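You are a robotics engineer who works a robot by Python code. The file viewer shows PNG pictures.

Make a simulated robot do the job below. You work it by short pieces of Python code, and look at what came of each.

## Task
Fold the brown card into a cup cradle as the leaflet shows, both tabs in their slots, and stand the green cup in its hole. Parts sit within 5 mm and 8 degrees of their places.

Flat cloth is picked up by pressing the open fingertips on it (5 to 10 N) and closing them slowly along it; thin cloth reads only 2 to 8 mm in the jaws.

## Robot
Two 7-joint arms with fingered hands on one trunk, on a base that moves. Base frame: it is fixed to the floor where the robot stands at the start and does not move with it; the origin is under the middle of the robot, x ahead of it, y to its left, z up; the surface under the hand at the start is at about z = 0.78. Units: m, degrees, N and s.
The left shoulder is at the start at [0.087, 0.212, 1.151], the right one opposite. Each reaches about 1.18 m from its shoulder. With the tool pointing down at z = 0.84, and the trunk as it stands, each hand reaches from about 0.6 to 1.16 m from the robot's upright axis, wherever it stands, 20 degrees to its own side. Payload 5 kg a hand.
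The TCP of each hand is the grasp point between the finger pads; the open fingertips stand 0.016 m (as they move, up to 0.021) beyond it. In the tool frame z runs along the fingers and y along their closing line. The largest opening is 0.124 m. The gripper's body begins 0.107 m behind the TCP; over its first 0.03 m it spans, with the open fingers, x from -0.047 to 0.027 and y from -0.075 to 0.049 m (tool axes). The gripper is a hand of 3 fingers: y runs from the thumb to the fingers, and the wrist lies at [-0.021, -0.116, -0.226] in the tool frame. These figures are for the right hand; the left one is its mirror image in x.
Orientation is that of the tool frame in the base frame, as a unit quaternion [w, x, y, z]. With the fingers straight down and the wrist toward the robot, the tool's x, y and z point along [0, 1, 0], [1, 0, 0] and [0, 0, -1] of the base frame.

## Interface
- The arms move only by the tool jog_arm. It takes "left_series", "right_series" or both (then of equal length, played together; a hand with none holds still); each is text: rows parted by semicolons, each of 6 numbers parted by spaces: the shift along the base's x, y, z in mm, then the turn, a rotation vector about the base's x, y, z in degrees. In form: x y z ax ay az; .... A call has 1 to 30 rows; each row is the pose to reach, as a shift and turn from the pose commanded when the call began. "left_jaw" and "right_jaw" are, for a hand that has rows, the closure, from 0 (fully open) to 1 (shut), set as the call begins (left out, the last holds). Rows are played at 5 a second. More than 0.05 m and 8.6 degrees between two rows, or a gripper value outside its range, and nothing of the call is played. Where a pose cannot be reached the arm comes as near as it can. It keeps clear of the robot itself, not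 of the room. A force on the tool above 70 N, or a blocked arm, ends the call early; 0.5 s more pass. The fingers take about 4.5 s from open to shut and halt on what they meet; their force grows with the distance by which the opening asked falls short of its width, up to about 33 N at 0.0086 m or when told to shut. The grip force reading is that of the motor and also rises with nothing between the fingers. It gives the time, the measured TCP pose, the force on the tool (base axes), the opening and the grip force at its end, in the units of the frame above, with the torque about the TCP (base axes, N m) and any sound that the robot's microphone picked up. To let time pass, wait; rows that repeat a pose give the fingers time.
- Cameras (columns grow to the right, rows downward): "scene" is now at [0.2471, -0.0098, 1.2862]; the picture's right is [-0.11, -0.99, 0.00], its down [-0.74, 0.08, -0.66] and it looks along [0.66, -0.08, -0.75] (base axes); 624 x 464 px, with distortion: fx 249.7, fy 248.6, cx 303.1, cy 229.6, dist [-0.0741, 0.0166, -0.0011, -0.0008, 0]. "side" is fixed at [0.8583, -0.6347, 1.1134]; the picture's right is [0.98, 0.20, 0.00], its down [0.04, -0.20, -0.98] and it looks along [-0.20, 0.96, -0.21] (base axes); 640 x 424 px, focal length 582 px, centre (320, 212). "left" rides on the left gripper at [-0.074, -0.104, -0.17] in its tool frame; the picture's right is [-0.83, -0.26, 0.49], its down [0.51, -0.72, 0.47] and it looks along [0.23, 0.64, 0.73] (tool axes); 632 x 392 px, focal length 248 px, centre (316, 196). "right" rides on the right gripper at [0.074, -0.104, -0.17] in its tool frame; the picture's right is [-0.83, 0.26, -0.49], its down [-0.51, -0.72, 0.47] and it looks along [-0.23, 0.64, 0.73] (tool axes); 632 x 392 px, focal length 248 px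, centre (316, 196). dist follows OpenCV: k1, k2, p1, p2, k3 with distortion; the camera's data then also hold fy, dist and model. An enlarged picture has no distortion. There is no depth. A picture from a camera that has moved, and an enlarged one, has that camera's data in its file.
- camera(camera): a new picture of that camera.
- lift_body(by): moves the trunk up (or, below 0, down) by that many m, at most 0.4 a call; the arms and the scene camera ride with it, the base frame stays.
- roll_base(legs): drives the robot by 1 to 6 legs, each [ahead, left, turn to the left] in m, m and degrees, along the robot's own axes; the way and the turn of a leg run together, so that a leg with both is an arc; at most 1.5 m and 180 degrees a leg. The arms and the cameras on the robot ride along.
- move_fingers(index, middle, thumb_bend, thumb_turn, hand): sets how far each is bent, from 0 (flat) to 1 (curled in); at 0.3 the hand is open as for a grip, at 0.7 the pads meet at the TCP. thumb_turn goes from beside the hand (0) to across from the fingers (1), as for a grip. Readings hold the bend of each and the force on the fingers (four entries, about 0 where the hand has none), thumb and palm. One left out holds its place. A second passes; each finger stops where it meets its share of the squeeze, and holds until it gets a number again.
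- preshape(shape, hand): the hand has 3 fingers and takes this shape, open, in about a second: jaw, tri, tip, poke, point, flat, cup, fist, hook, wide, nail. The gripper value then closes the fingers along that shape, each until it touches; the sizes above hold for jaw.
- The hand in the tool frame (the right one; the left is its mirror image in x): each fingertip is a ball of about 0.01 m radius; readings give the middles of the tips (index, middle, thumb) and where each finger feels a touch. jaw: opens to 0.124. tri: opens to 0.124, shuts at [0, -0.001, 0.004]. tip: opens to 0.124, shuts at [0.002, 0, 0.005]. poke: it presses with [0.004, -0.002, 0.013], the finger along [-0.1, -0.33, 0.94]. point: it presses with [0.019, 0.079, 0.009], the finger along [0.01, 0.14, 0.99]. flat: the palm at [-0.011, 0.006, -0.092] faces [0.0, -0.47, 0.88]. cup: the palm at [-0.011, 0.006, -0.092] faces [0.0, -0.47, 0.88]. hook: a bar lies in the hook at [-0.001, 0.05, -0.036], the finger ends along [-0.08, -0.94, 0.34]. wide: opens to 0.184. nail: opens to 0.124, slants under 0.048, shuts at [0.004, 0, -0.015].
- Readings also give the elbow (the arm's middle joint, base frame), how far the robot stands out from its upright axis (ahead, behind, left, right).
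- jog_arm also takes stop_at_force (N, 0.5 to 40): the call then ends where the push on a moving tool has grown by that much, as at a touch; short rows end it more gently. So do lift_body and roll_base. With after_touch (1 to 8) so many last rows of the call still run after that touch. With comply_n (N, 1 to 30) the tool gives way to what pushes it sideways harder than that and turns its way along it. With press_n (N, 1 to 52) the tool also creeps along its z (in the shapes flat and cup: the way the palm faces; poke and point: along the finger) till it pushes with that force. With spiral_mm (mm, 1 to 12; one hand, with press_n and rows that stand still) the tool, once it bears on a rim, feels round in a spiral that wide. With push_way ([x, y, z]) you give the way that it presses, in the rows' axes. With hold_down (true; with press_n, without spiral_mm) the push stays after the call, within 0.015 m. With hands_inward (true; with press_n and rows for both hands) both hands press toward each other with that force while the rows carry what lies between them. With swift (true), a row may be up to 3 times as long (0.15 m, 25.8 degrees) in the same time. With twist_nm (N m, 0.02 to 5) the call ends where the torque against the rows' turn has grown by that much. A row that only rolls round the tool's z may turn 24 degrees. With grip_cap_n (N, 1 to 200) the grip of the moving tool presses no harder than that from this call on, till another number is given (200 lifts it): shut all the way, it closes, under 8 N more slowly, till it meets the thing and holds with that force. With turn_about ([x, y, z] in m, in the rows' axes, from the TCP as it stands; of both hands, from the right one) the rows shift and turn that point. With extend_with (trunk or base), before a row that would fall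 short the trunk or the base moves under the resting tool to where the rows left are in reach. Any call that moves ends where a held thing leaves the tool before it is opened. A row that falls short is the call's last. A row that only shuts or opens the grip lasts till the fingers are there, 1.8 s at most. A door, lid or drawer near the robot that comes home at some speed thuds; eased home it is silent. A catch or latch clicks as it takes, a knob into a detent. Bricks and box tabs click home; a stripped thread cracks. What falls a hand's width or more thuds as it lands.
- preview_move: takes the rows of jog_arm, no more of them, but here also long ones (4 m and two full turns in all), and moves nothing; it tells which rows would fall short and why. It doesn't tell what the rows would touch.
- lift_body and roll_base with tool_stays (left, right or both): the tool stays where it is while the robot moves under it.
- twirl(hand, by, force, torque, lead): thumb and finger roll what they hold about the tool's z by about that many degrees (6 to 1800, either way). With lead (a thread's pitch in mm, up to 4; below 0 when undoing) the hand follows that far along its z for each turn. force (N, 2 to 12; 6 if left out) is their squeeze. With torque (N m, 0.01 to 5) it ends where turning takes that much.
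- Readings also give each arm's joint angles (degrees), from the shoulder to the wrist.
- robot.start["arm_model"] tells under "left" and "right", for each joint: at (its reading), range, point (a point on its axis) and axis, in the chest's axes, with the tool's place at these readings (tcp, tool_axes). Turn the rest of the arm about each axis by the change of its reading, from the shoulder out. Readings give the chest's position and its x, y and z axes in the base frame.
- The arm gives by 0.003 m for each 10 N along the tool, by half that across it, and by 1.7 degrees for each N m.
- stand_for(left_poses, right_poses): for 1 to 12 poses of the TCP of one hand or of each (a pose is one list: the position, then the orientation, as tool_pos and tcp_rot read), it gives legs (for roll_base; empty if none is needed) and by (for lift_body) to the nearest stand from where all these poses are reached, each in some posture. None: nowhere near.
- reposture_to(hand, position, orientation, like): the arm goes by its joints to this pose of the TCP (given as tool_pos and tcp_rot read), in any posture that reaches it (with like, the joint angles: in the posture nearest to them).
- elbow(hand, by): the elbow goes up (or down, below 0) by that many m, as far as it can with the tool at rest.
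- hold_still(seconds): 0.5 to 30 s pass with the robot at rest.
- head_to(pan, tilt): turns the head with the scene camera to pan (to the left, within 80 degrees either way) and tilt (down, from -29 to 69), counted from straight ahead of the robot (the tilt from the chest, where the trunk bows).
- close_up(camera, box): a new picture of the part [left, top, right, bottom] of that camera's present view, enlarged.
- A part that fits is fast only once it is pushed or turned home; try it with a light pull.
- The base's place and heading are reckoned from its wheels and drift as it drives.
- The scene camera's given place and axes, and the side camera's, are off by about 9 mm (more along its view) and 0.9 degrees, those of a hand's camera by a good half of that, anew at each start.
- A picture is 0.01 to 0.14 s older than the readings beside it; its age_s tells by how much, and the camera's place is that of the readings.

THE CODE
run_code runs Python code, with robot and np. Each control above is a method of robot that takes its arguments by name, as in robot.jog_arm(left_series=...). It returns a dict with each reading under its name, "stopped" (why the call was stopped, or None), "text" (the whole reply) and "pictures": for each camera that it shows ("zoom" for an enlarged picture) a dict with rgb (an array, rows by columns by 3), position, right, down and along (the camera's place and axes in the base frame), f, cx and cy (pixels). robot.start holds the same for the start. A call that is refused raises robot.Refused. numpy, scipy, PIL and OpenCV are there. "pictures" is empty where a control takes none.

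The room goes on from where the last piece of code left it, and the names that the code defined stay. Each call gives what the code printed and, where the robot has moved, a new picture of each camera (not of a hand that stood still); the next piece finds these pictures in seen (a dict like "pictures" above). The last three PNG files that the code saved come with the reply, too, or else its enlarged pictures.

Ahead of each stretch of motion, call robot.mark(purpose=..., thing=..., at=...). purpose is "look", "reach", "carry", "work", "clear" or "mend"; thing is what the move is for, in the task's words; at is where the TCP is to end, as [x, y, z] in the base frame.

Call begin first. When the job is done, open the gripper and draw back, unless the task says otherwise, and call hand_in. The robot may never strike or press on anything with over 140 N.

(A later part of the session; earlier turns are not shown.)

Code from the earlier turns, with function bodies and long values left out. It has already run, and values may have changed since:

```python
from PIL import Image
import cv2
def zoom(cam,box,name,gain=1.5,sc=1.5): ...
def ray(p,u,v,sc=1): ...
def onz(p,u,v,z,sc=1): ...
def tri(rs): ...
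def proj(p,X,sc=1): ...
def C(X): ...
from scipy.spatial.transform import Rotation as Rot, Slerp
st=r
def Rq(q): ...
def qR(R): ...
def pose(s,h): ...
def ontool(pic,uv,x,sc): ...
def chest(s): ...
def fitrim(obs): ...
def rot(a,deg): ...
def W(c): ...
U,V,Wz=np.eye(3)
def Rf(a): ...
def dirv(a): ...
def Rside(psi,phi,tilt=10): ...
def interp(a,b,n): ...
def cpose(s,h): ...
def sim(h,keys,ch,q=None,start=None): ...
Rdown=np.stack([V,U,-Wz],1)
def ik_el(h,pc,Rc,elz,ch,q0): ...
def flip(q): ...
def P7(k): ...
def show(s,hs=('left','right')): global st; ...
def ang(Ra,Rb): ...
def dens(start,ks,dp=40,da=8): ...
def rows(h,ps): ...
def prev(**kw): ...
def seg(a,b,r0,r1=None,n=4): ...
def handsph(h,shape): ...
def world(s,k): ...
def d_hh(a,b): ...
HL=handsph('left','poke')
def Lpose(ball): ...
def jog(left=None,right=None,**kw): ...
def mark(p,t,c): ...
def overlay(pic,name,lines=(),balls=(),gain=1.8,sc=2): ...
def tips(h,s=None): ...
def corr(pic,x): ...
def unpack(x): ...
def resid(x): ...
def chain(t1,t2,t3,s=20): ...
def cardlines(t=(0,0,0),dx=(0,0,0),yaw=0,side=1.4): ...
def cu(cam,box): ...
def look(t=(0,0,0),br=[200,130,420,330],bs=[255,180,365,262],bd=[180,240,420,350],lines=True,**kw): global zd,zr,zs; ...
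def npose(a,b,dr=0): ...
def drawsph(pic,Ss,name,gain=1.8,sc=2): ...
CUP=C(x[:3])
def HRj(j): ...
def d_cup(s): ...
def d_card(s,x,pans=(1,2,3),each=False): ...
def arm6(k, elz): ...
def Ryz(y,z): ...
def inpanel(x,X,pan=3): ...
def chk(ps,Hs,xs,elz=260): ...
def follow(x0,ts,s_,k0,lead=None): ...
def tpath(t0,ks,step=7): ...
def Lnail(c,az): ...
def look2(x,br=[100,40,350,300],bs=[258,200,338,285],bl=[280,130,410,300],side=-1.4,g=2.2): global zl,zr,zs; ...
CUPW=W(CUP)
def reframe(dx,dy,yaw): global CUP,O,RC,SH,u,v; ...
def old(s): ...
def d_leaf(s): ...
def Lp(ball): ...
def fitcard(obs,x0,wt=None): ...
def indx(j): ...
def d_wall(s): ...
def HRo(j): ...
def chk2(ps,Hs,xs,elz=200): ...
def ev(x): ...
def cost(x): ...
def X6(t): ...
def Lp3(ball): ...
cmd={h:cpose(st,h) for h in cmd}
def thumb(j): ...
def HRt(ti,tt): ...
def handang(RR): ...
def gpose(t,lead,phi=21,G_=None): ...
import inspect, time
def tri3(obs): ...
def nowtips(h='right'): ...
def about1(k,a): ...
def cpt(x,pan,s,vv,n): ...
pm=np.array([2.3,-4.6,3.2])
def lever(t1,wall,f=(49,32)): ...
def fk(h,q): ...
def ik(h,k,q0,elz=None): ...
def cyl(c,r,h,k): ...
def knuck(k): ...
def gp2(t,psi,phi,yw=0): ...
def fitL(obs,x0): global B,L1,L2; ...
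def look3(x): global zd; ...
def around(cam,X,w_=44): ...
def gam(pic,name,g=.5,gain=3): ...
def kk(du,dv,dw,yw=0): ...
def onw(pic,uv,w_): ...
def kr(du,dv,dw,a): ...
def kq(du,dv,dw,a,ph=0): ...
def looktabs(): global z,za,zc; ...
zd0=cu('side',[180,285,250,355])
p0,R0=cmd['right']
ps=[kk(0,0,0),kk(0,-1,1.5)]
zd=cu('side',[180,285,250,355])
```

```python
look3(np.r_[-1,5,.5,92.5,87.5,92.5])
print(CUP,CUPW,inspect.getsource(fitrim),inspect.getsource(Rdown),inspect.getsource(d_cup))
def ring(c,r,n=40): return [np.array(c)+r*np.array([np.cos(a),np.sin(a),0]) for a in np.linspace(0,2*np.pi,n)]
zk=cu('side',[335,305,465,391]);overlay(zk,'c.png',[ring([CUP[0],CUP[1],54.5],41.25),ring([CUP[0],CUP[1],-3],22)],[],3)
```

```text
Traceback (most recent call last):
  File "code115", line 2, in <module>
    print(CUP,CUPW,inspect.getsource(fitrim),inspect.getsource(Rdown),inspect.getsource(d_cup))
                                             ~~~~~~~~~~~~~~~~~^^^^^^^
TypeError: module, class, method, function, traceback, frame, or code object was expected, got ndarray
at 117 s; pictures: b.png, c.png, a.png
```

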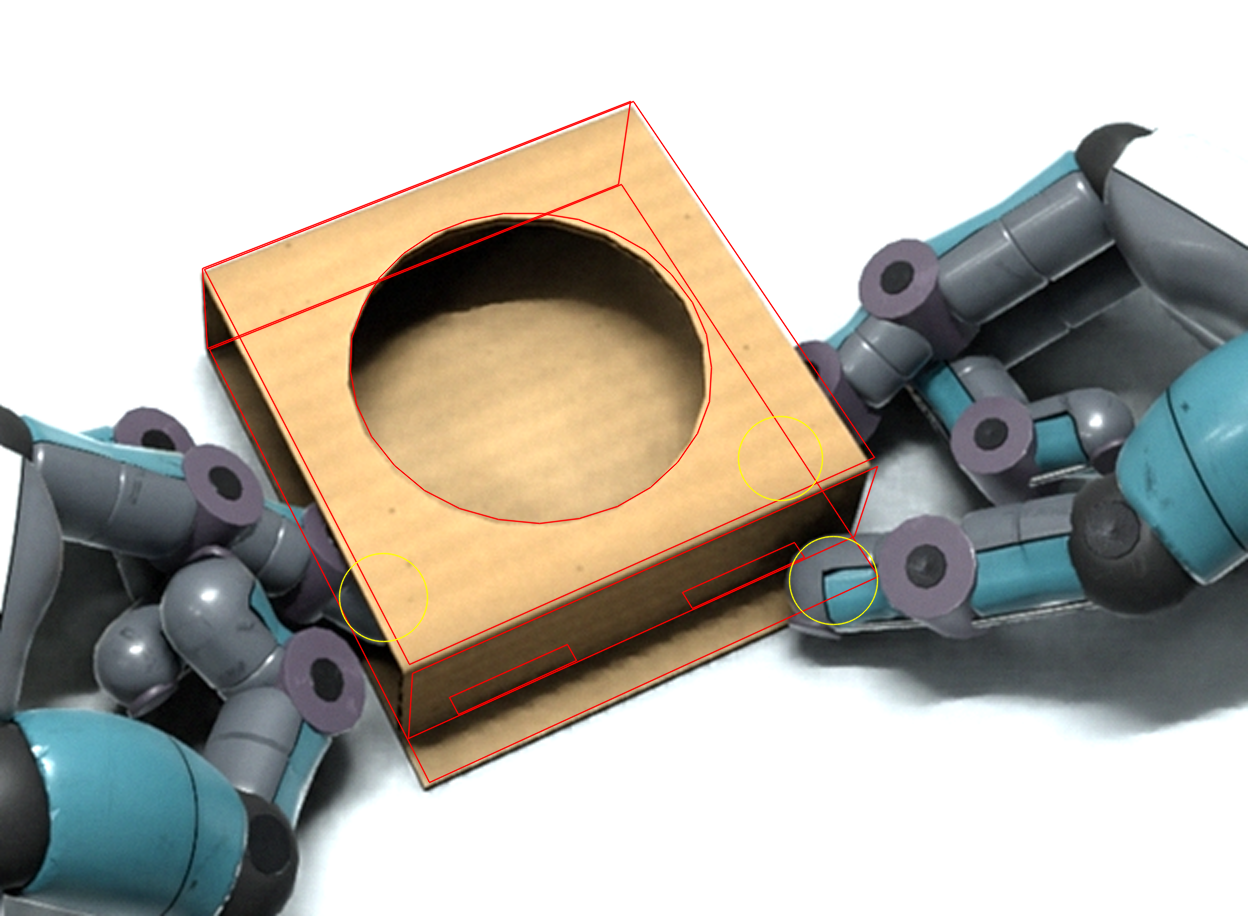

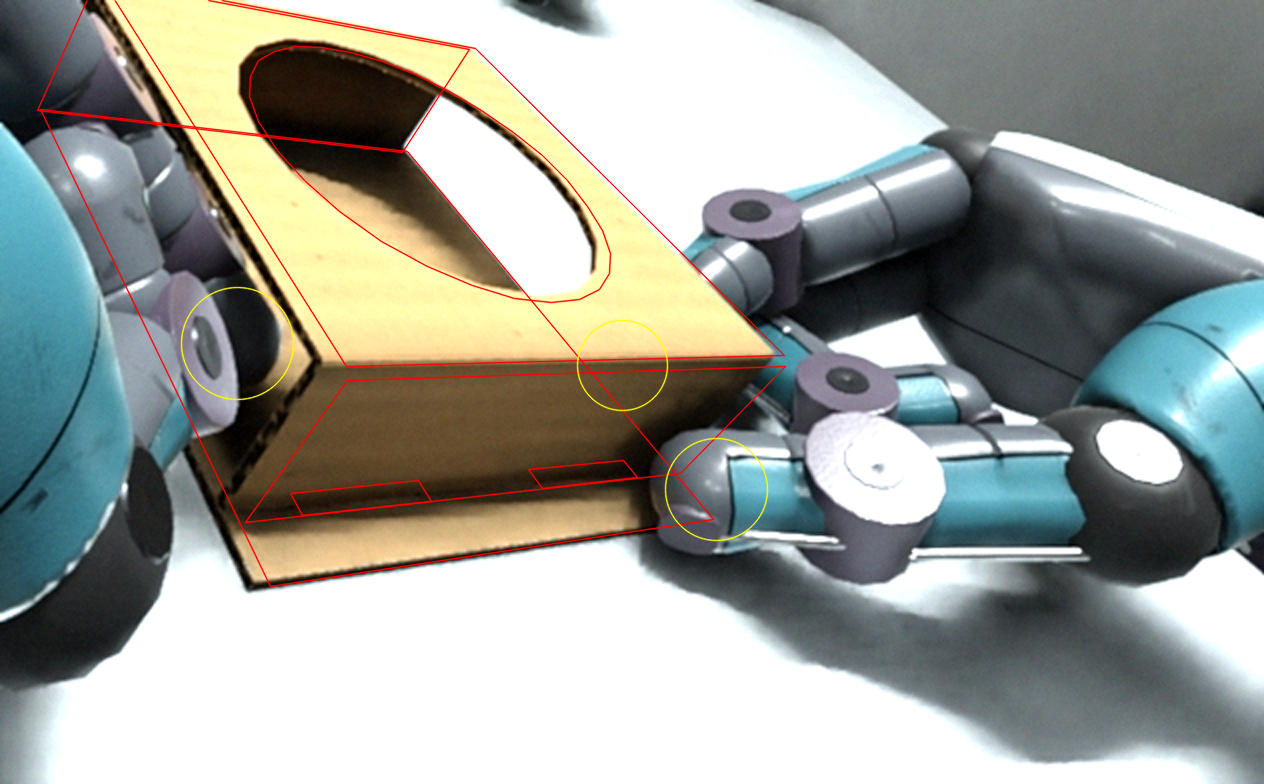

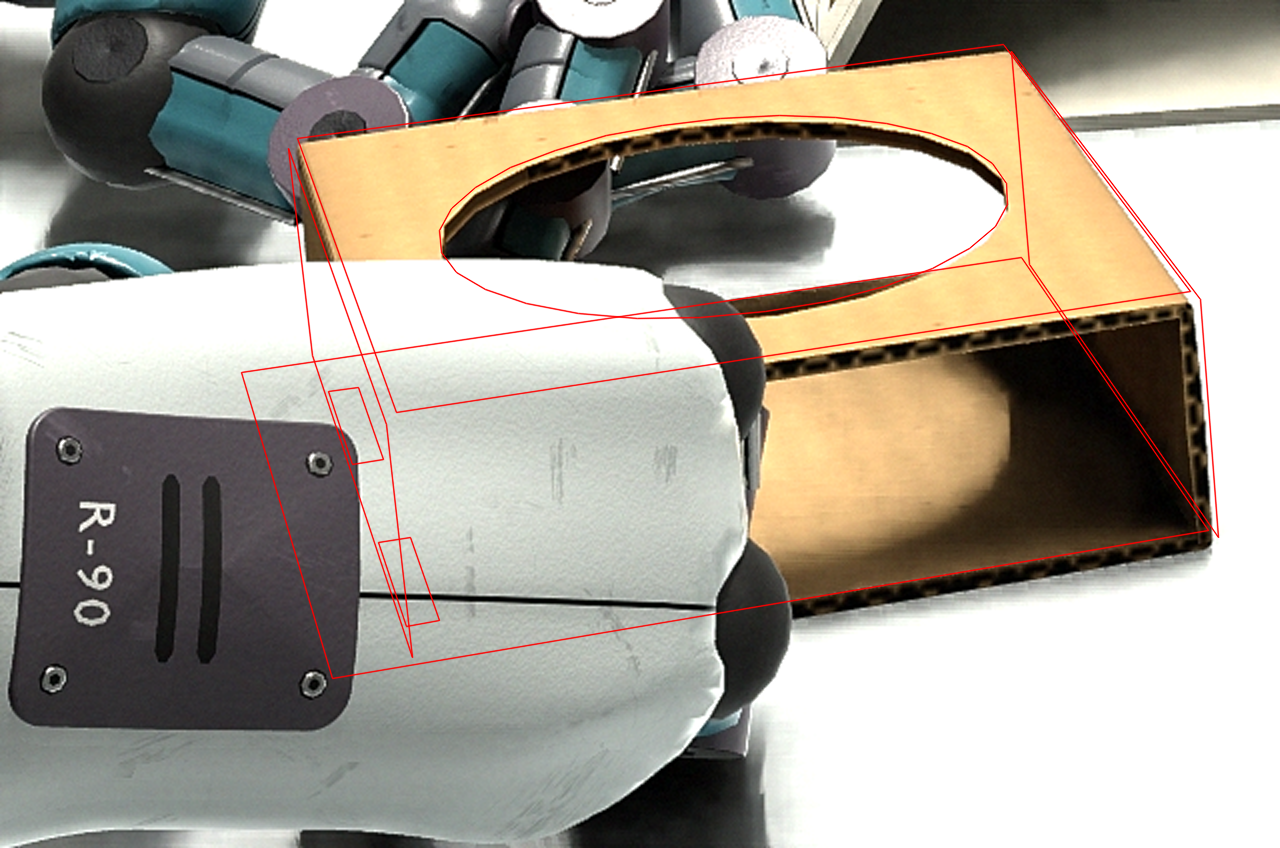

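```python
reframe(-.5,6.3,.6)
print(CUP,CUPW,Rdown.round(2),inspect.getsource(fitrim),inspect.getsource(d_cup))
def ring(c,r,n=40): return [np.array(c)+r*np.array([np.cos(a),np.sin(a),0]) for a in np.linspace(0,2*np.pi,n)]
L=[ring([CUP[0],CUP[1],54.5],41.25),ring([CUP[0],CUP[1],-3],22),ring([CUP[0],CUP[1],32],37)]
zk=cu('side',[335,305,465,391]);overlay(zk,'a.png',L,[],3)
zk2=cu('scene',[325,180,375,220]);overlay(zk2,'b.png',L,[],3)
zk3=around('right',np.array([CUP[0],CUP[1],10]),110);overlay(zk3,'c.png',L,[],3)
def Rtop(yaw,lean=0):
    y=np.array([np.cos(np.radians(yaw)),np.sin(np.radians(yaw)),0]);z=-Wz;return np.stack([np.cross(y,z),y,z],1)@cv2.Rodrigues(np.radians([0,lean,0]))[0]
q0=np.array(st['right_joint angles'])
for yaw in(-20,0,20,40,60):
  for nm,p_ in(('cup',np.array([CUP[0],CUP[1],50])),('box',np.array([66,0,53.]))):
    print(yaw,nm,[ (ik('right',(p_,Rtop(yaw)),np.array([40,60,-30,100,-130,50,-130.]),e)[0].round().astype(int).tolist()) for e in(200,300)])
```

```text
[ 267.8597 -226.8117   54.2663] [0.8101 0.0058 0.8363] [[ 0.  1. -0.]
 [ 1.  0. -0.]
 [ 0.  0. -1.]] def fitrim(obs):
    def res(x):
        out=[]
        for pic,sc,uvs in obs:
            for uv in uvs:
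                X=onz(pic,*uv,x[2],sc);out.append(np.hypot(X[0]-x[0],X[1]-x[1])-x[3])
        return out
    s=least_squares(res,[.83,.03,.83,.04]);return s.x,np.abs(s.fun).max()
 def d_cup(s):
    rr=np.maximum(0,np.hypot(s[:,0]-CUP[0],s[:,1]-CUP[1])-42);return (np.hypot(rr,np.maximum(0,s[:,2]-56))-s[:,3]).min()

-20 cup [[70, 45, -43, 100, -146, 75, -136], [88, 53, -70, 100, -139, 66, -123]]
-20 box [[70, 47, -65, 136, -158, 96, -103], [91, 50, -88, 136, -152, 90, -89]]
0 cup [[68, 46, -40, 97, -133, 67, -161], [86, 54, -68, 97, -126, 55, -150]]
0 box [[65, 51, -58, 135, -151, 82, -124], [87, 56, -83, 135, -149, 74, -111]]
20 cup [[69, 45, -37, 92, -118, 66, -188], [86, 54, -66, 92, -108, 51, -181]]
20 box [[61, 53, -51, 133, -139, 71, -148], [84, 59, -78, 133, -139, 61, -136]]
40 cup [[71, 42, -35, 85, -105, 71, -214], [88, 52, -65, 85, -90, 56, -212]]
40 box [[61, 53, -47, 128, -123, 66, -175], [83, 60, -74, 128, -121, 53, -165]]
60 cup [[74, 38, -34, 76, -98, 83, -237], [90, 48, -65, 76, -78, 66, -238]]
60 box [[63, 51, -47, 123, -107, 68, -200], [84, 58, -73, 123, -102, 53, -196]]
at 117 s; pictures: a.png, b.png, c.png
```

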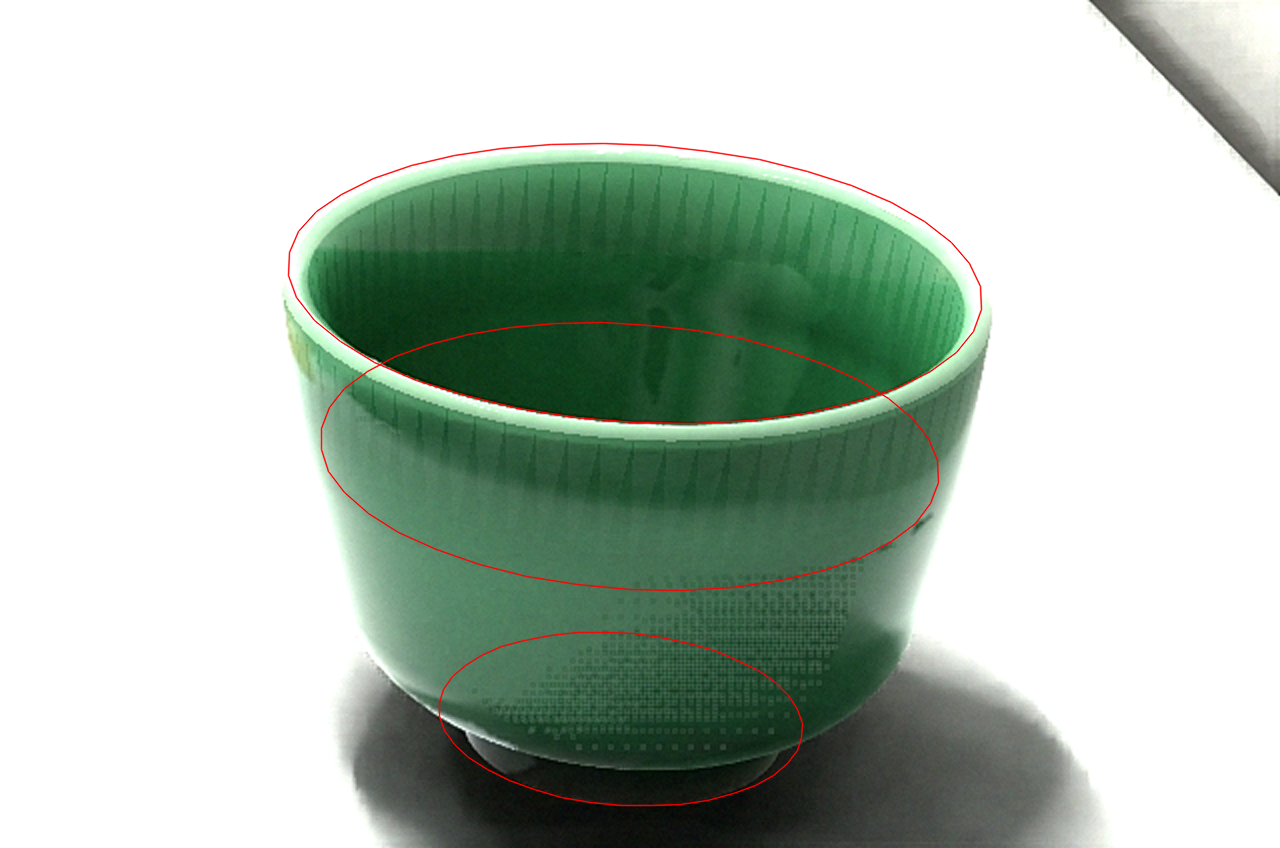

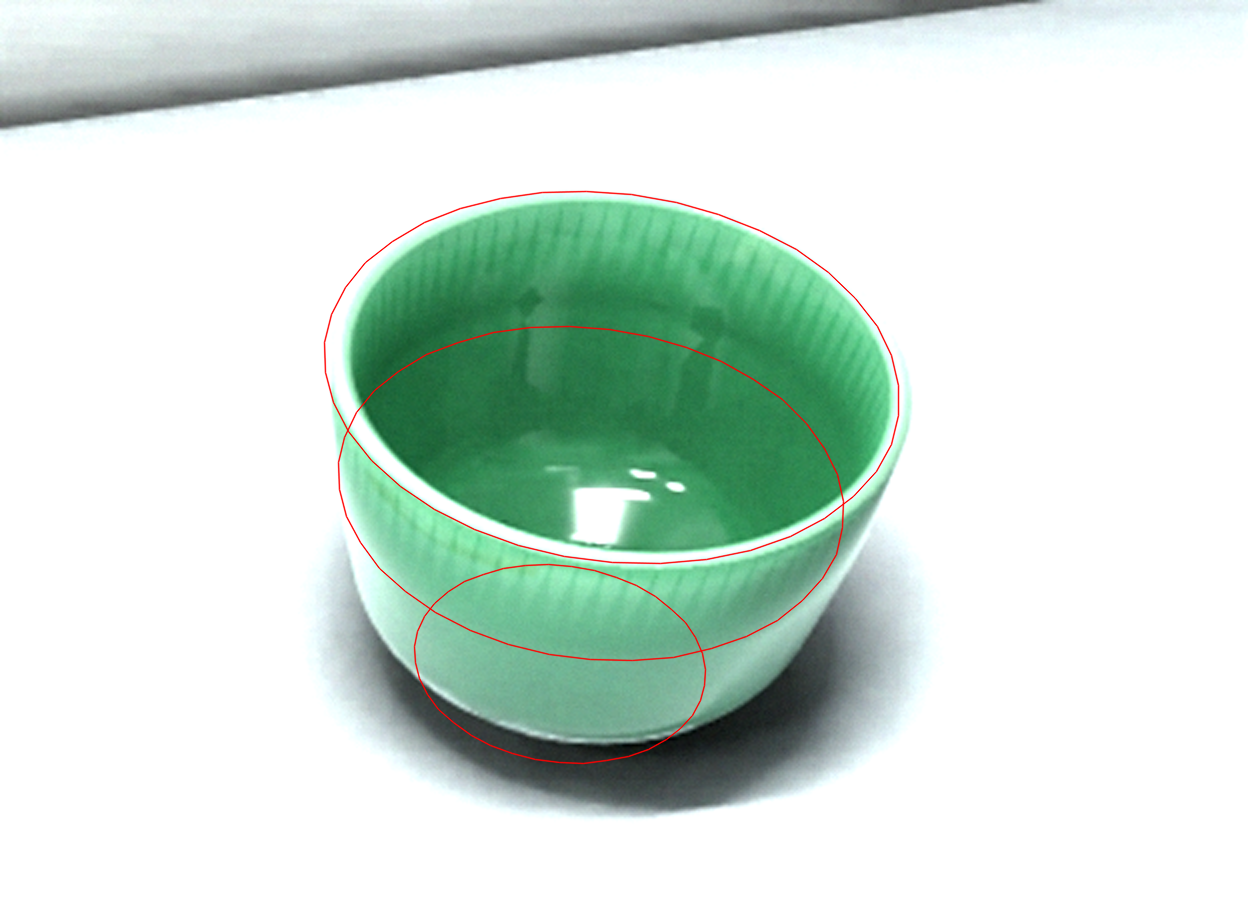

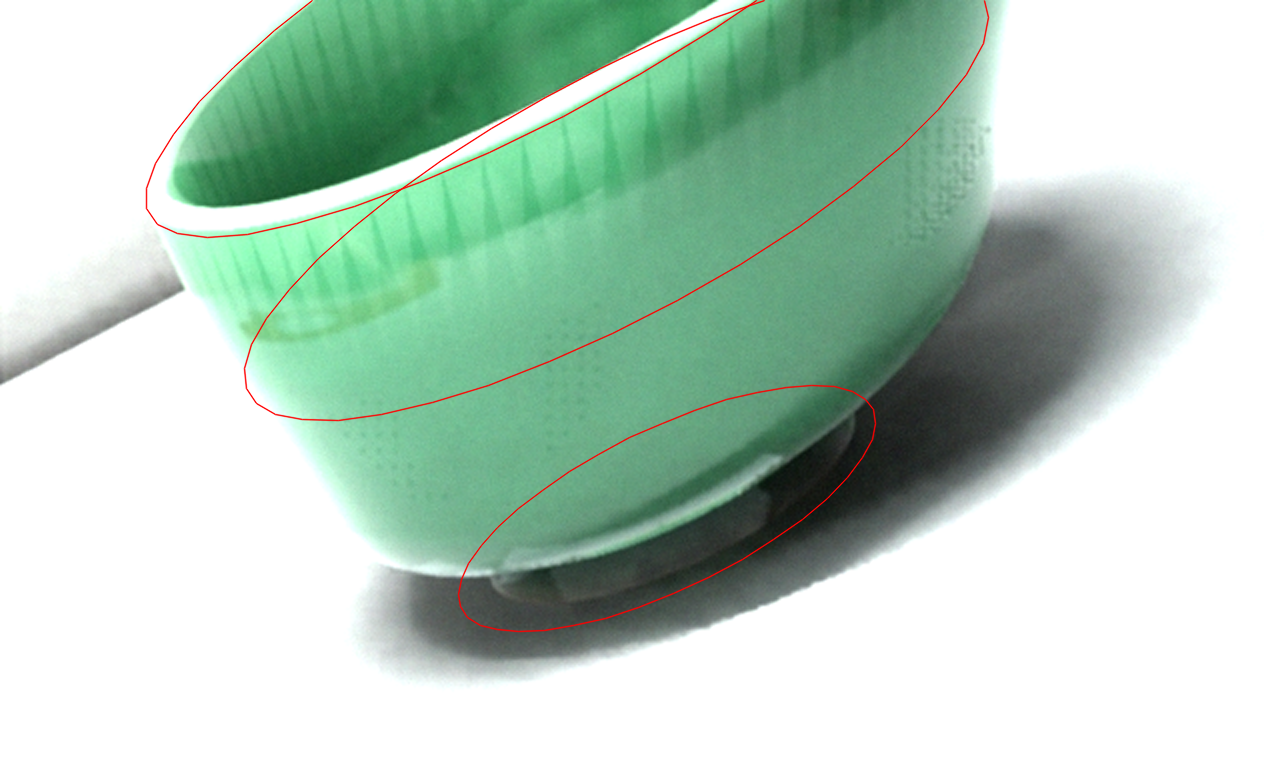

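```python
from scipy.interpolate import PchipInterpolator
from scipy.spatial.transform import Slerp
def curve(ik_,P,ir,Rs,n):
    f=PchipInterpolator(ik_,np.array(P,float));sl=Slerp(ir,Rot.from_matrix(np.array(Rs)));return [(f(i),sl(i).as_matrix()) for i in range(1,n+1)]
for h in('left','right'):
    T=nowtips(h);R_=cmd[h][1];aim=(T-np.array(st[h+'_fingertips'])*1000@R_.T).mean(0);print(h,'aim',aim.round(1),'cmd',cmd[h][0].round(1),'read',cpose(st,h)[0].round(1),round(ang(R_,cpose(st,h)[1]),2));cmd[h]=(aim,R_)
p0,R0=cmd['right'];pl,Rl=cmd['left']
Rc=Rtop(-8);cupc=np.array([CUP[0]+.3,CUP[1]-1,0]);kg=(cupc+[0,0,50.5]-Rc@[-1.7,0,0],Rc);kh=(kg[0]+[0,0,48],Rc)
N=17
ps=curve([0,1,2,3,4,6,9,13,17],[p0,p0+[0,-2,2],p0+[0,-9,4.5],p0+[0,-21,8.5],p0+[3,-38,16],p0+[25,-78,46],[115,-180,103],[222,-218,118],kh[0]],[0,4,15,17],[R0,R0,Rc,Rc],N)
pls=curve([0,3,4,5,6,7,8,10,13,17],[pl,pl,pl+[0,.5,3],pl+[0,3,6],pl+[0,9,10],pl+[-2,19,16],pl+[-8,31,26],pl+[-32,52,52],pl+[-68,72,82],pl+[-80,78,90]],[0,17],[Rl,Rl],N)
xb=X6((92.5,87.5,92.5))
for i,(a,b) in enumerate(zip(ps,pls)):
    j=max(0,.89-(i+1)*.2/4.5);Sr=world(HRj(j),a);Sl=world(HL,b)
    print(i+1,a[0].round(),'card %.0f cup %.0f tab %.0f wall %.0f'%(d_card(Sr,xb),d_cup(Sr),(Sr[:,2]-Sr[:,3]).min()+3,d_wall(Sr)),'|',b[0].round(),'leaf %.0f card %.0f hands %.0f'%(d_leaf(Sl),d_card(Sl,xb),d_hh(Sl,Sr)))
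Rb=Rtop(15);kp=(np.array([66,0,54.])-Rb@[-1.7,0,0],Rb)
prev(left=pls,right=ps)
ex=[kg,(kg[0]+[0,0,60],Rc),(kp[0]+[0,0,60],Rb),kp];prev(left=pls+[pls[-1]]*4,right=ps+ex)
print('at box: leaf',d_leaf(world(HRj(.3),kp)),'hands',d_hh(world(HL,pls[-1]),world(HRj(.3),kp)))
```

```text
left aim [50.2 49.5  1.6] cmd [49.6 48.1  8.1] read [48.6 50.8  9.1] 0.16
right aim [ 15.9 -51.5  12.3] cmd [ 15.7 -54.4  12. ] read [ 14.6 -51.3  14. ] 0.6
1 [ 16. -53.  14.] card 3 cup 185 tab 5 wall 365 | [50. 50.  2.] leaf 15 card 2 hands 79
2 [ 16. -60.  17.] card 5 cup 182 tab 7 wall 363 | [50. 50.  2.] leaf 15 card 2 hands 86
3 [ 16. -72.  21.] card 9 cup 179 tab 11 wall 360 | [50. 50.  2.] leaf 15 card 2 hands 99
4 [ 19. -89.  28.] card 18 cup 173 tab 18 wall 352 | [50. 50.  5.] leaf 16 card 0 hands 117
5 [  27. -109.   42.] card 33 cup 162 tab 31 wall 339 | [50. 53.  8.] leaf 17 card 2 hands 139
6 [  41. -129.   58.] card 55 cup 144 tab 47 wall 321 | [50. 59. 12.] leaf 15 card 1 hands 162
7 [  61. -148.   75.] card 78 cup 123 tab 63 wall 297 | [48. 69. 18.] leaf 17 card 4 hands 188
8 [  88. -166.   92.] card 101 cup 102 tab 80 wall 266 | [42. 81. 28.] leaf 20 card 7 hands 217
9 [ 115. -180.  103.] card 119 cup 78 tab 91 wall 236 | [31. 92. 41.] leaf 36 card 19 hands 244
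10 [ 143. -192.  109.] card 132 cup 55 tab 97 wall 206 | [ 18. 102.  54.] leaf 55 card 33 hands 272
11 [ 173. -203.  114.] card 144 cup 43 tab 102 wall 175 | [  5. 110.  66.] leaf 74 card 46 hands 302
12 [ 201. -212.  117.] card 156 cup 46 tab 105 wall 147 | [ -9. 117.  77.] leaf 93 card 60 hands 331
13 [ 222. -218.  118.] card 166 cup 47 tab 106 wall 125 | [-18. 122.  84.] leaf 105 card 70 hands 345
14 [ 238. -221.  117.] card 172 cup 46 tab 105 wall 106 | [-22. 124.  87.] leaf 111 card 75 hands 340
15 [ 251. -224.  113.] card 177 cup 42 tab 101 wall 89 | [-26. 126.  89.] leaf 116 card 79 hands 332
16 [ 262. -225.  107.] card 179 cup 38 tab 95 wall 76 | [-29. 127.  91.] leaf 119 card 82 hands 337
17 [ 268. -226.   98.] card 178 cup 34 tab 87 wall 67 | [-30. 128.  92.] leaf 120 card 83 hands 337
left hand would fall short: row 14, 15, 16, 17 (row 14: joint 4 at its end (1 is at the shoulder); short by 0.007 m and 0.0 degrees; the last pose is in reach with the trunk moved by 0.05 m; with extend_with the robot looks for a place from which the rows are in reach)
left fingertips at the last pose, as now bent (base frame): [[0.356, 0.121, 0.877], [0.327, 0.171, 0.89], [0.334, 0.155, 0.905]]
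right fingertips at the last pose, as now bent (base frame): [[0.823, 0.016, 0.876], [0.812, -0.006, 0.943], [0.794, -0.002, 0.876]]
left hand would fall short: row 14, 15, 16, 17, 18, 19, 20, 21 (row 14: joint 4 at its end (1 is at the shoulder); short by 0.007 m and 0.0 degrees; the last pose is in reach with the trunk moved by 0.05 m; with extend_with the robot looks for a place from which the rows are in reach)
left fingertips at the last pose, as now bent (base frame): [[0.356, 0.121, 0.877], [0.327, 0.171, 0.89], [0.334, 0.155, 0.905]]
right fingertips at the last pose, as now bent (base frame): [[0.522, 0.092, 0.831], [0.52, 0.068, 0.898], [0.502, 0.065, 0.832]]
at box: leaf 91.10062271694272 hands 116.3993486203839
at 117 s; pictures: scene, side
```

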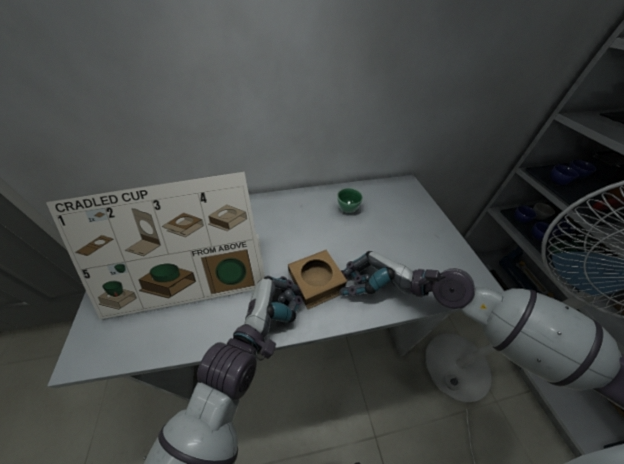

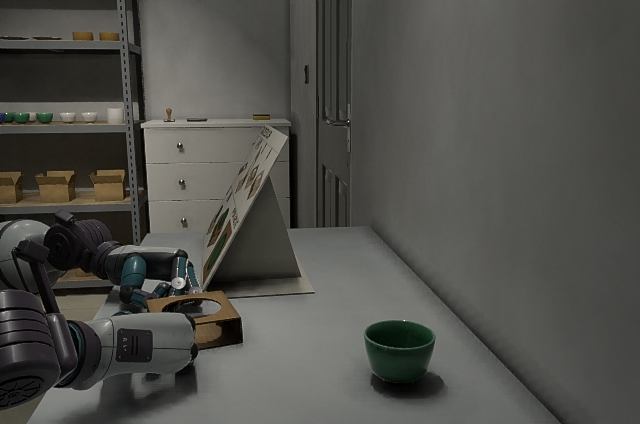

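```python
Rm=interp((p0,R0),(p0,Rc),100)[24][1]
ps=curve([0,1,2,3,4,6,8],[p0,p0+[0,-2,2.5],p0+[0,-9,5],p0+[0,-21,9],p0+[2,-36,16],p0+[12,-62,36],p0+[22,-76,48]],[0,4,8],[R0,R0,Rm],8)
pls=[(pl+np.array(d),Rl) for d in((0,0,0),(0,0,1.5),(0,.3,4.5),(0,1.3,7.3),(0,5,10),(0,13,15),(-3,24,22),(-8,33,30))]
t_=robot.preview_move(left_series=rows('left',pls),right_series=rows('right',ps))['text'];print(t_)
if t_.startswith('every'):
    mark('clear','brown card',ps[-1][0])
    s=jog(left=pls,right=ps)
    look2(xb,br=[130,60,400,330], bs=[275,240,375,320], bl=[300,160,520,330])
    zd=cu('side',[115,285,250,375]);overlay(zd,'a.png',cardlines(xb[3:],side=-1.4),[],2.5)
```

```text
every row is in reach
left fingertips at the last pose, as now bent (base frame): [[0.441, 0.125, 0.817], [0.412, 0.175, 0.83], [0.419, 0.159, 0.845]]
right fingertips at the last pose, as now bent (base frame): [[0.576, -0.033, 0.84], [0.582, -0.094, 0.876], [0.547, -0.048, 0.841]]
t 119.3 stopped: None
  > left joints allow a turn about the tool's z of: [300.0, -30.0]
  > right joints allow a turn about the tool's z of: [340.0, -10.0]
left tcp [40.  83.1 31.4] F [-0.3  0.9  0. ] T [-0.02 -0.02 -0.02] open 0.0 grip 0.1 poke [0.71, 0.93, 1.0, 1.0] ff [0.0, 0.0, 0.1, 0.0, 0.0, 0.0]
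   q [9.6, 18.0, -22.4, 132.4, 14.3, -34.7, 55.4] elbow [-393.  591.    1.]
   tips tool [[-4.6, 2.3, 3.3], [12.9, -5.3, -57.3], [-7.9, -4.6, -50.4]] card [[41.5, 77.8, 34.0], [33.6, 139.1, 48.8], [30.5, 122.5, 62.8]]
    left joints allow a turn about the tool's z of [300.0, -30.0]
right tcp [  39.4 -127.8   60.3] F [ 0.7 -0.1  0.2] T [-0.01 -0.04  0.  ] open 0.0143 grip 0.0 tip [0.64, 0.93, 0.65, 1.0] ff [0.0, 0.0, 0.0, 0.0, 0.0, 0.1]
   q [21.5, 68.5, -14.6, 123.1, -101.5, 32.2, -139.0] elbow [-527. -408.  262.]
   tips tool [[1.5, 17.1, 4.9], [-12.4, -3.7, -57.3], [-0.3, -16.4, 3.5]] card [[56.9, -127.0, 57.1], [26.3, -176.3, 90.7], [23.8, -121.9, 58.6]]
    right joints allow a turn about the tool's z of [340.0, -10.0]
at 119 s; pictures: scene, right, left, side, b.png, c.png, a.png
```

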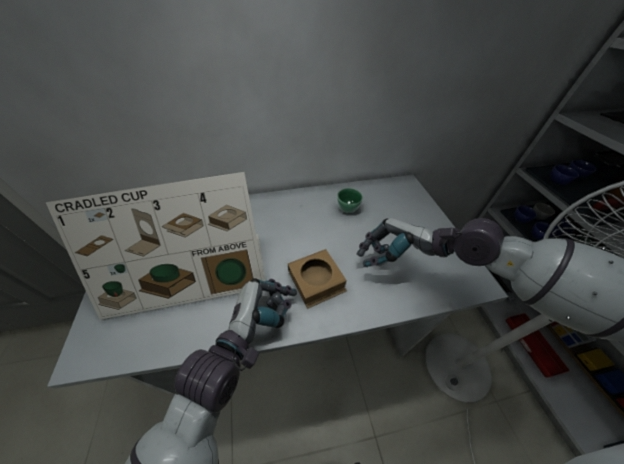

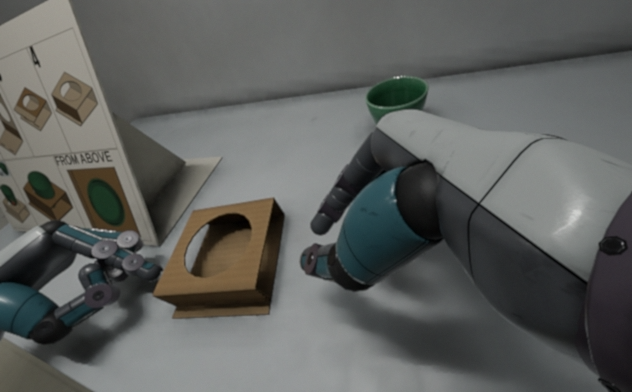

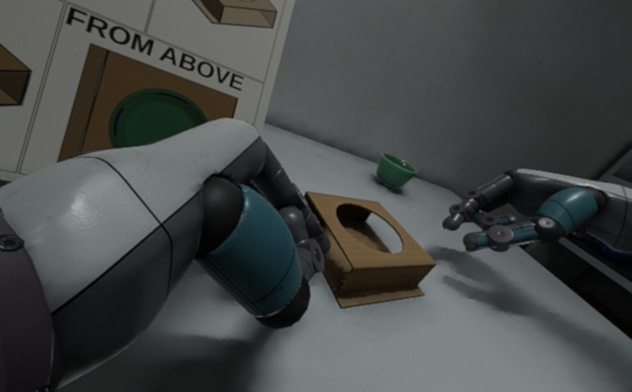

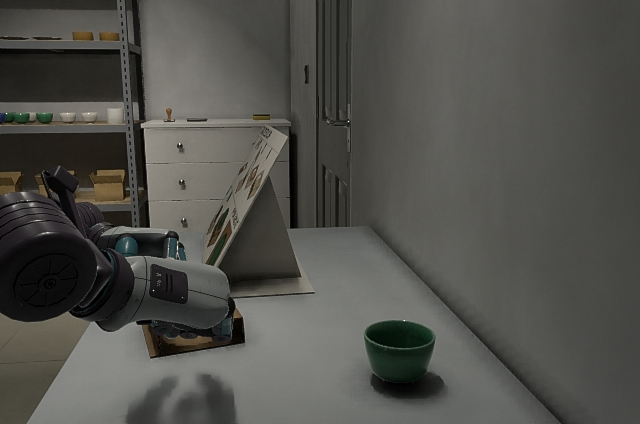

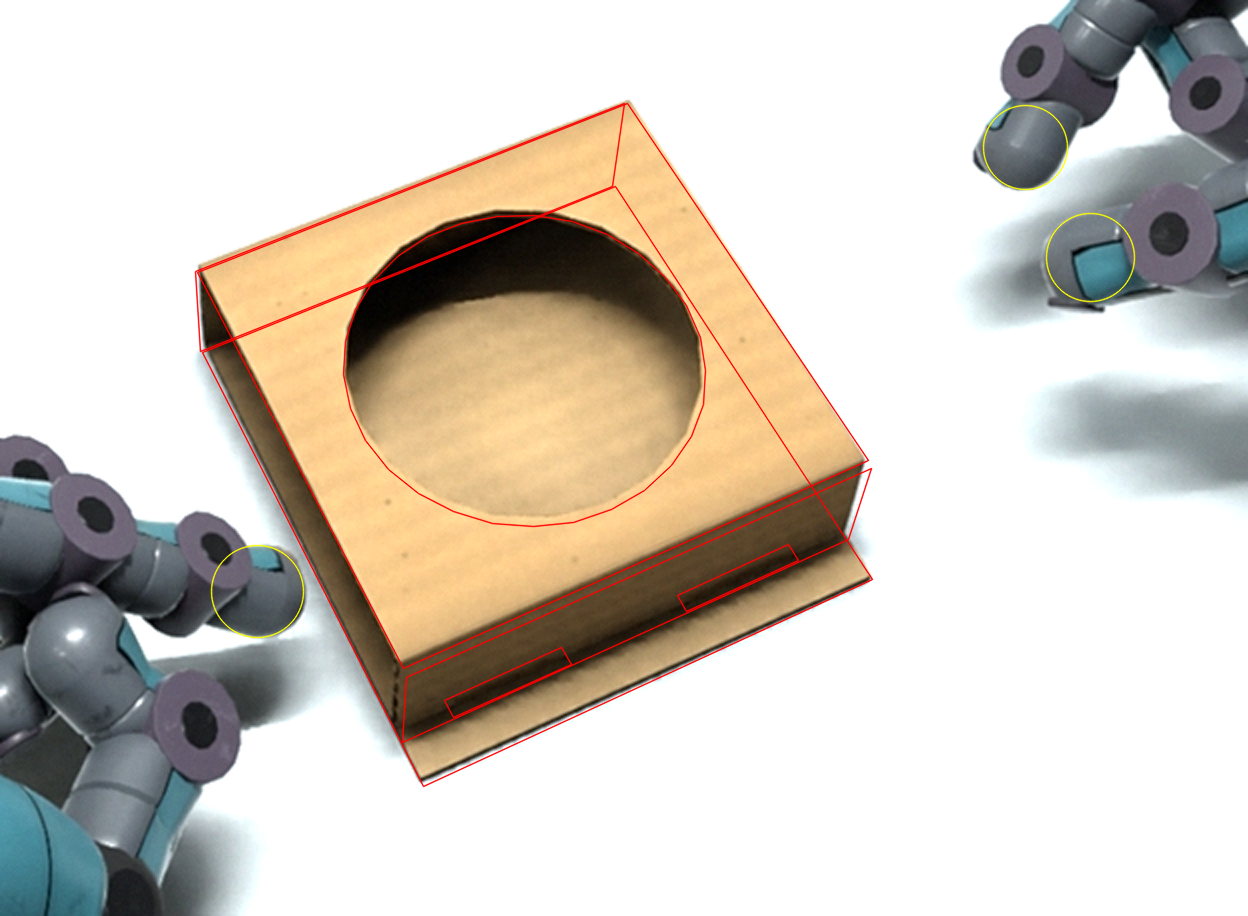

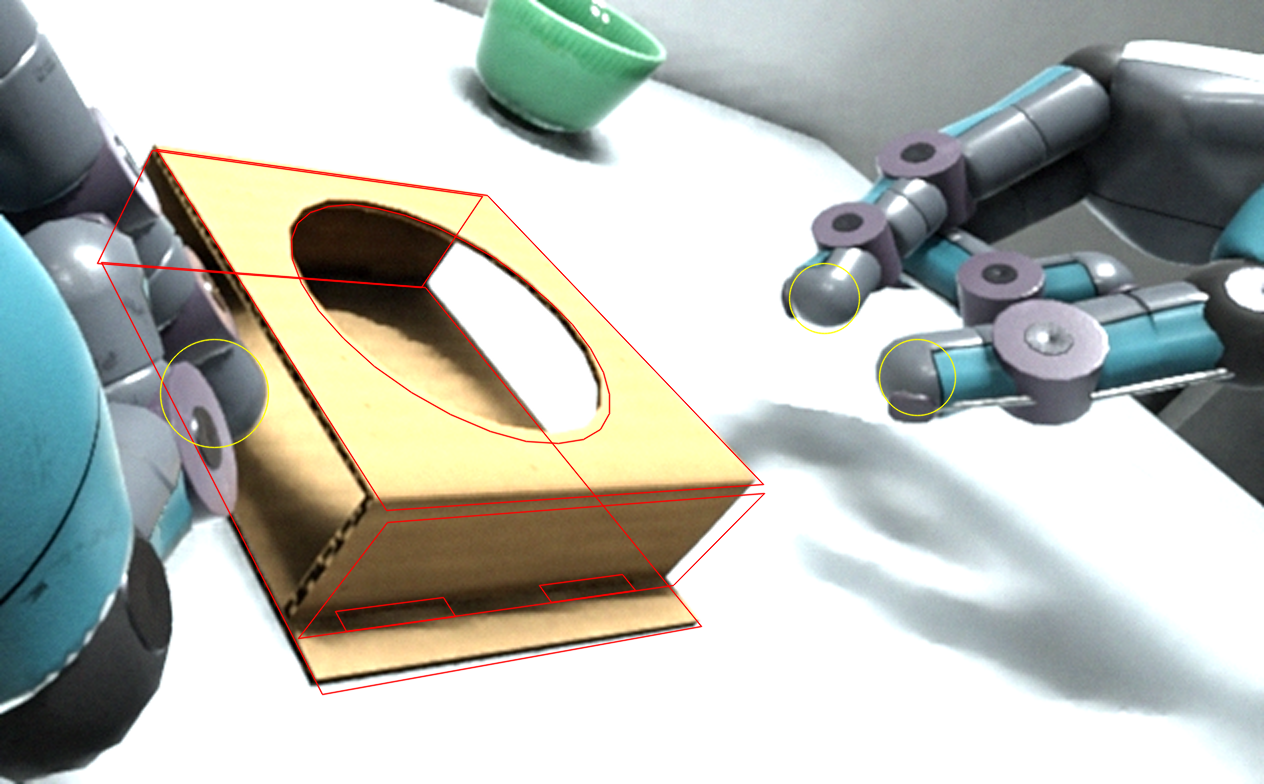

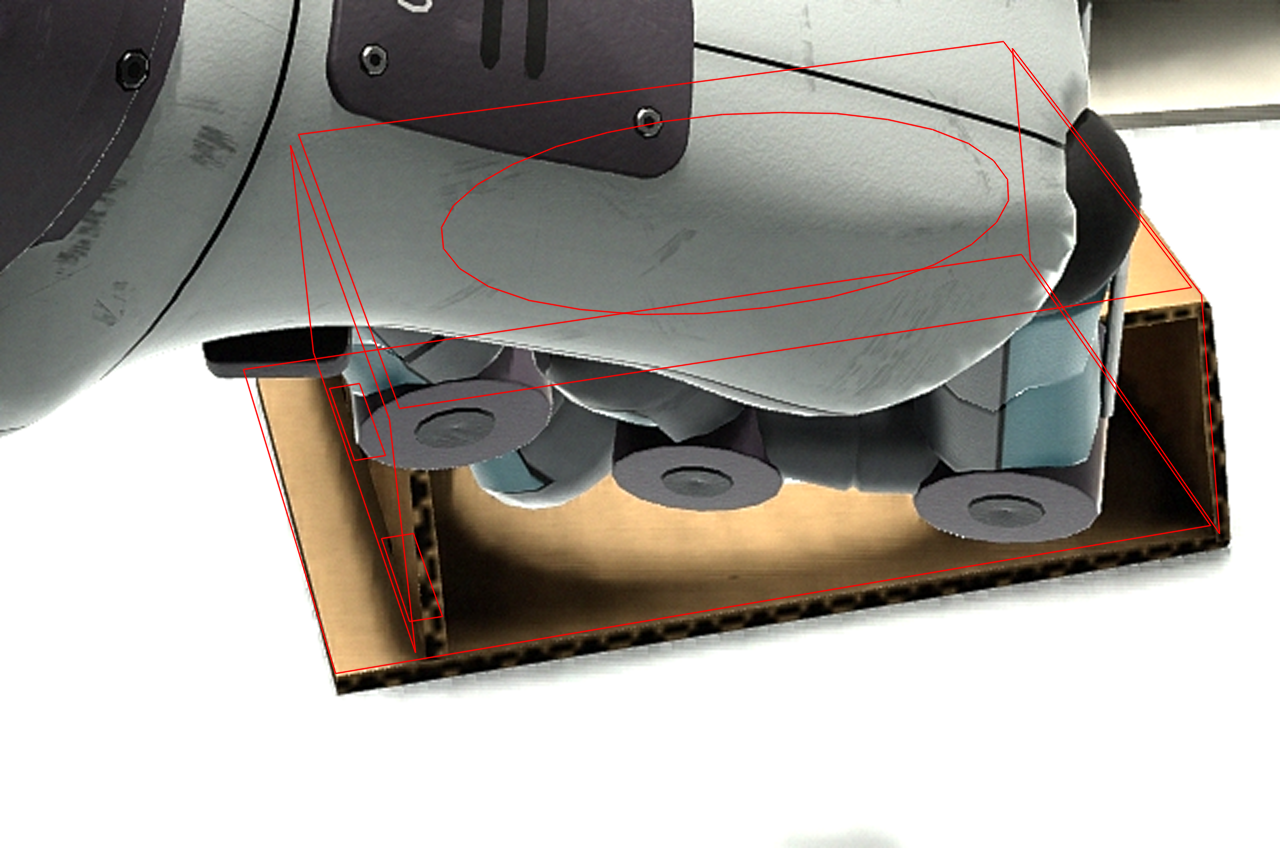

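```python
def HJ(j):
    S_=HRj(j);m=indx(j)*[0,1,1]+[-16,0,0];return np.r_[S_,seg([-13,42,-96],m,13,12,7),seg([14,42,-96],m+[25,0,0],13,12,7)]
p0,R0=cmd['right'];pl,Rl=cmd['left'];N=16
ps=curve([0,2,5,8,10,12,14,16],[p0,[66,-150,84],[150,-197,117],[238,-222,120],kg[0]+[-3,0,55],kg[0]+[0,0,30],kg[0]+[0,0,9],kg[0]],[0,10,16],[R0,Rc,Rc],N)
pls=curve([0,3,7,16],[pl,pl+[-18,20,22],[0,122,74],[0,122,74]],[0,16],[Rl,Rl],N)
m=[]
for i,(a,b) in enumerate(zip([cmd['right']]+ps,[cmd['left']]+pls)):
    Sr=world(HJ(0),a);Sl=world(HL,b);m.append([d_card(Sr,xb),d_cup(Sr),(Sr[:,2]-Sr[:,3]).min()+3,d_wall(Sr),d_leaf(Sl)])
m=np.array(m);print(m.round().T)
t_=robot.preview_move(left_series=rows('left',pls),right_series=rows('right',ps))['text'];print(t_)
if t_.startswith('every') and m.min()>8:
    mark('reach','green cup',ps[-1][0])
    s=robot.preshape(shape='jaw',hand='right')
    s=jog(left=pls,right=ps,right_jaw=0)
    tp=tips('right');L=[ring([cupc[0],cupc[1],54],41.5)]
    zk=cu('side',[325,280,485,386]);overlay(zk,'a.png',L,tp,3)
    zk2=cu('scene',[315,160,395,220]);overlay(zk2,'b.png',L,tp,3)
    zk3=around('right',np.array([CUP[0],CUP[1],40]),260);overlay(zk3,'c.png',L,tp,2.5)
```

```text
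[[ 61.  68.  80.  99. 121. 137. 147. 157. 167. 173. 175. 172. 169. 167. 165. 165. 164.]
 [126. 111.  91.  67.  46.  37.  40.  42.  44.  44.  40.  32.  24.  19.  18.  15.  14.]
 [ 32.  46.  59.  73.  87.  96.  99. 101. 103. 100.  92.  80.  66.  55.  46.  40.  36.]
 [305. 291. 271. 244. 210. 177. 144. 110.  85.  67.  57.  55.  54.  54.  54.  54.  54.]
 [ 22.  31.  41.  50.  61.  72.  81.  85.  85.  85.  85.  85.  85.  85.  85.  85.  85.]]
every row is in reach
left fingertips at the last pose, as now bent (base frame): [[0.395, 0.136, 0.858], [0.354, 0.183, 0.873], [0.362, 0.168, 0.887]]
right fingertips at the last pose, as now bent (base frame): [[0.825, 0.016, 0.828], [0.812, -0.006, 0.89], [0.795, -0.001, 0.829]]
t 123.9 stopped: None
  > left joints allow a turn about the tool's z of: [260.0, -10.0]
  > right joints allow a turn about the tool's z of: [320.0, -20.0]
left tcp [ -1.6 122.9  74. ] F [ 0.2  0.6 -0.5] T [-0.02  0.   -0.03] open 0.0 grip 0.0 poke [0.71, 0.93, 1.0, 1.0] ff [0.1, 0.0, 0.1, 0.0, 0.0, 0.1]
   q [3.1, 21.2, -19.2, 141.9, 14.8, -37.2, 56.4] elbow [-428.  632.   25.]
   tips tool [[-4.6, 2.3, 3.3], [12.9, -5.3, -57.3], [-7.9, -4.6, -50.4]] card [[-0.0, 117.6, 76.6], [-8.0, 178.8, 91.4], [-11.0, 162.2, 105.4]]
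    left joints allow a turn about the tool's z of [260.0, -10.0]
right tcp [ 269.  -225.5   50.7] F [ 0.  -0.9 -1.1] T [-0.    0.01  0.  ] open 0.1179 grip 0.0 jaw [0.33, 0.3, 0.33, 0.97] ff [0.0, 0.0, 0.0, 0.1, 0.0, 0.0]
   q [69.3, 46.0, -42.2, 99.1, -139.0, 69.4, -149.3] elbow [-267. -358.  203.]
   tips tool [[7.8, 65.2, 6.9], [-15.5, 71.8, 5.1], [0.2, -72.1, 2.0]] card [[334.7, -227.2, 44.1], [337.9, -251.2, 46.0], [197.7, -215.0, 48.3]]
    right joints allow a turn about the tool's z of [320.0, -20.0]
at 125 s; pictures: scene, right, left, side, a.png, b.png, c.png
```

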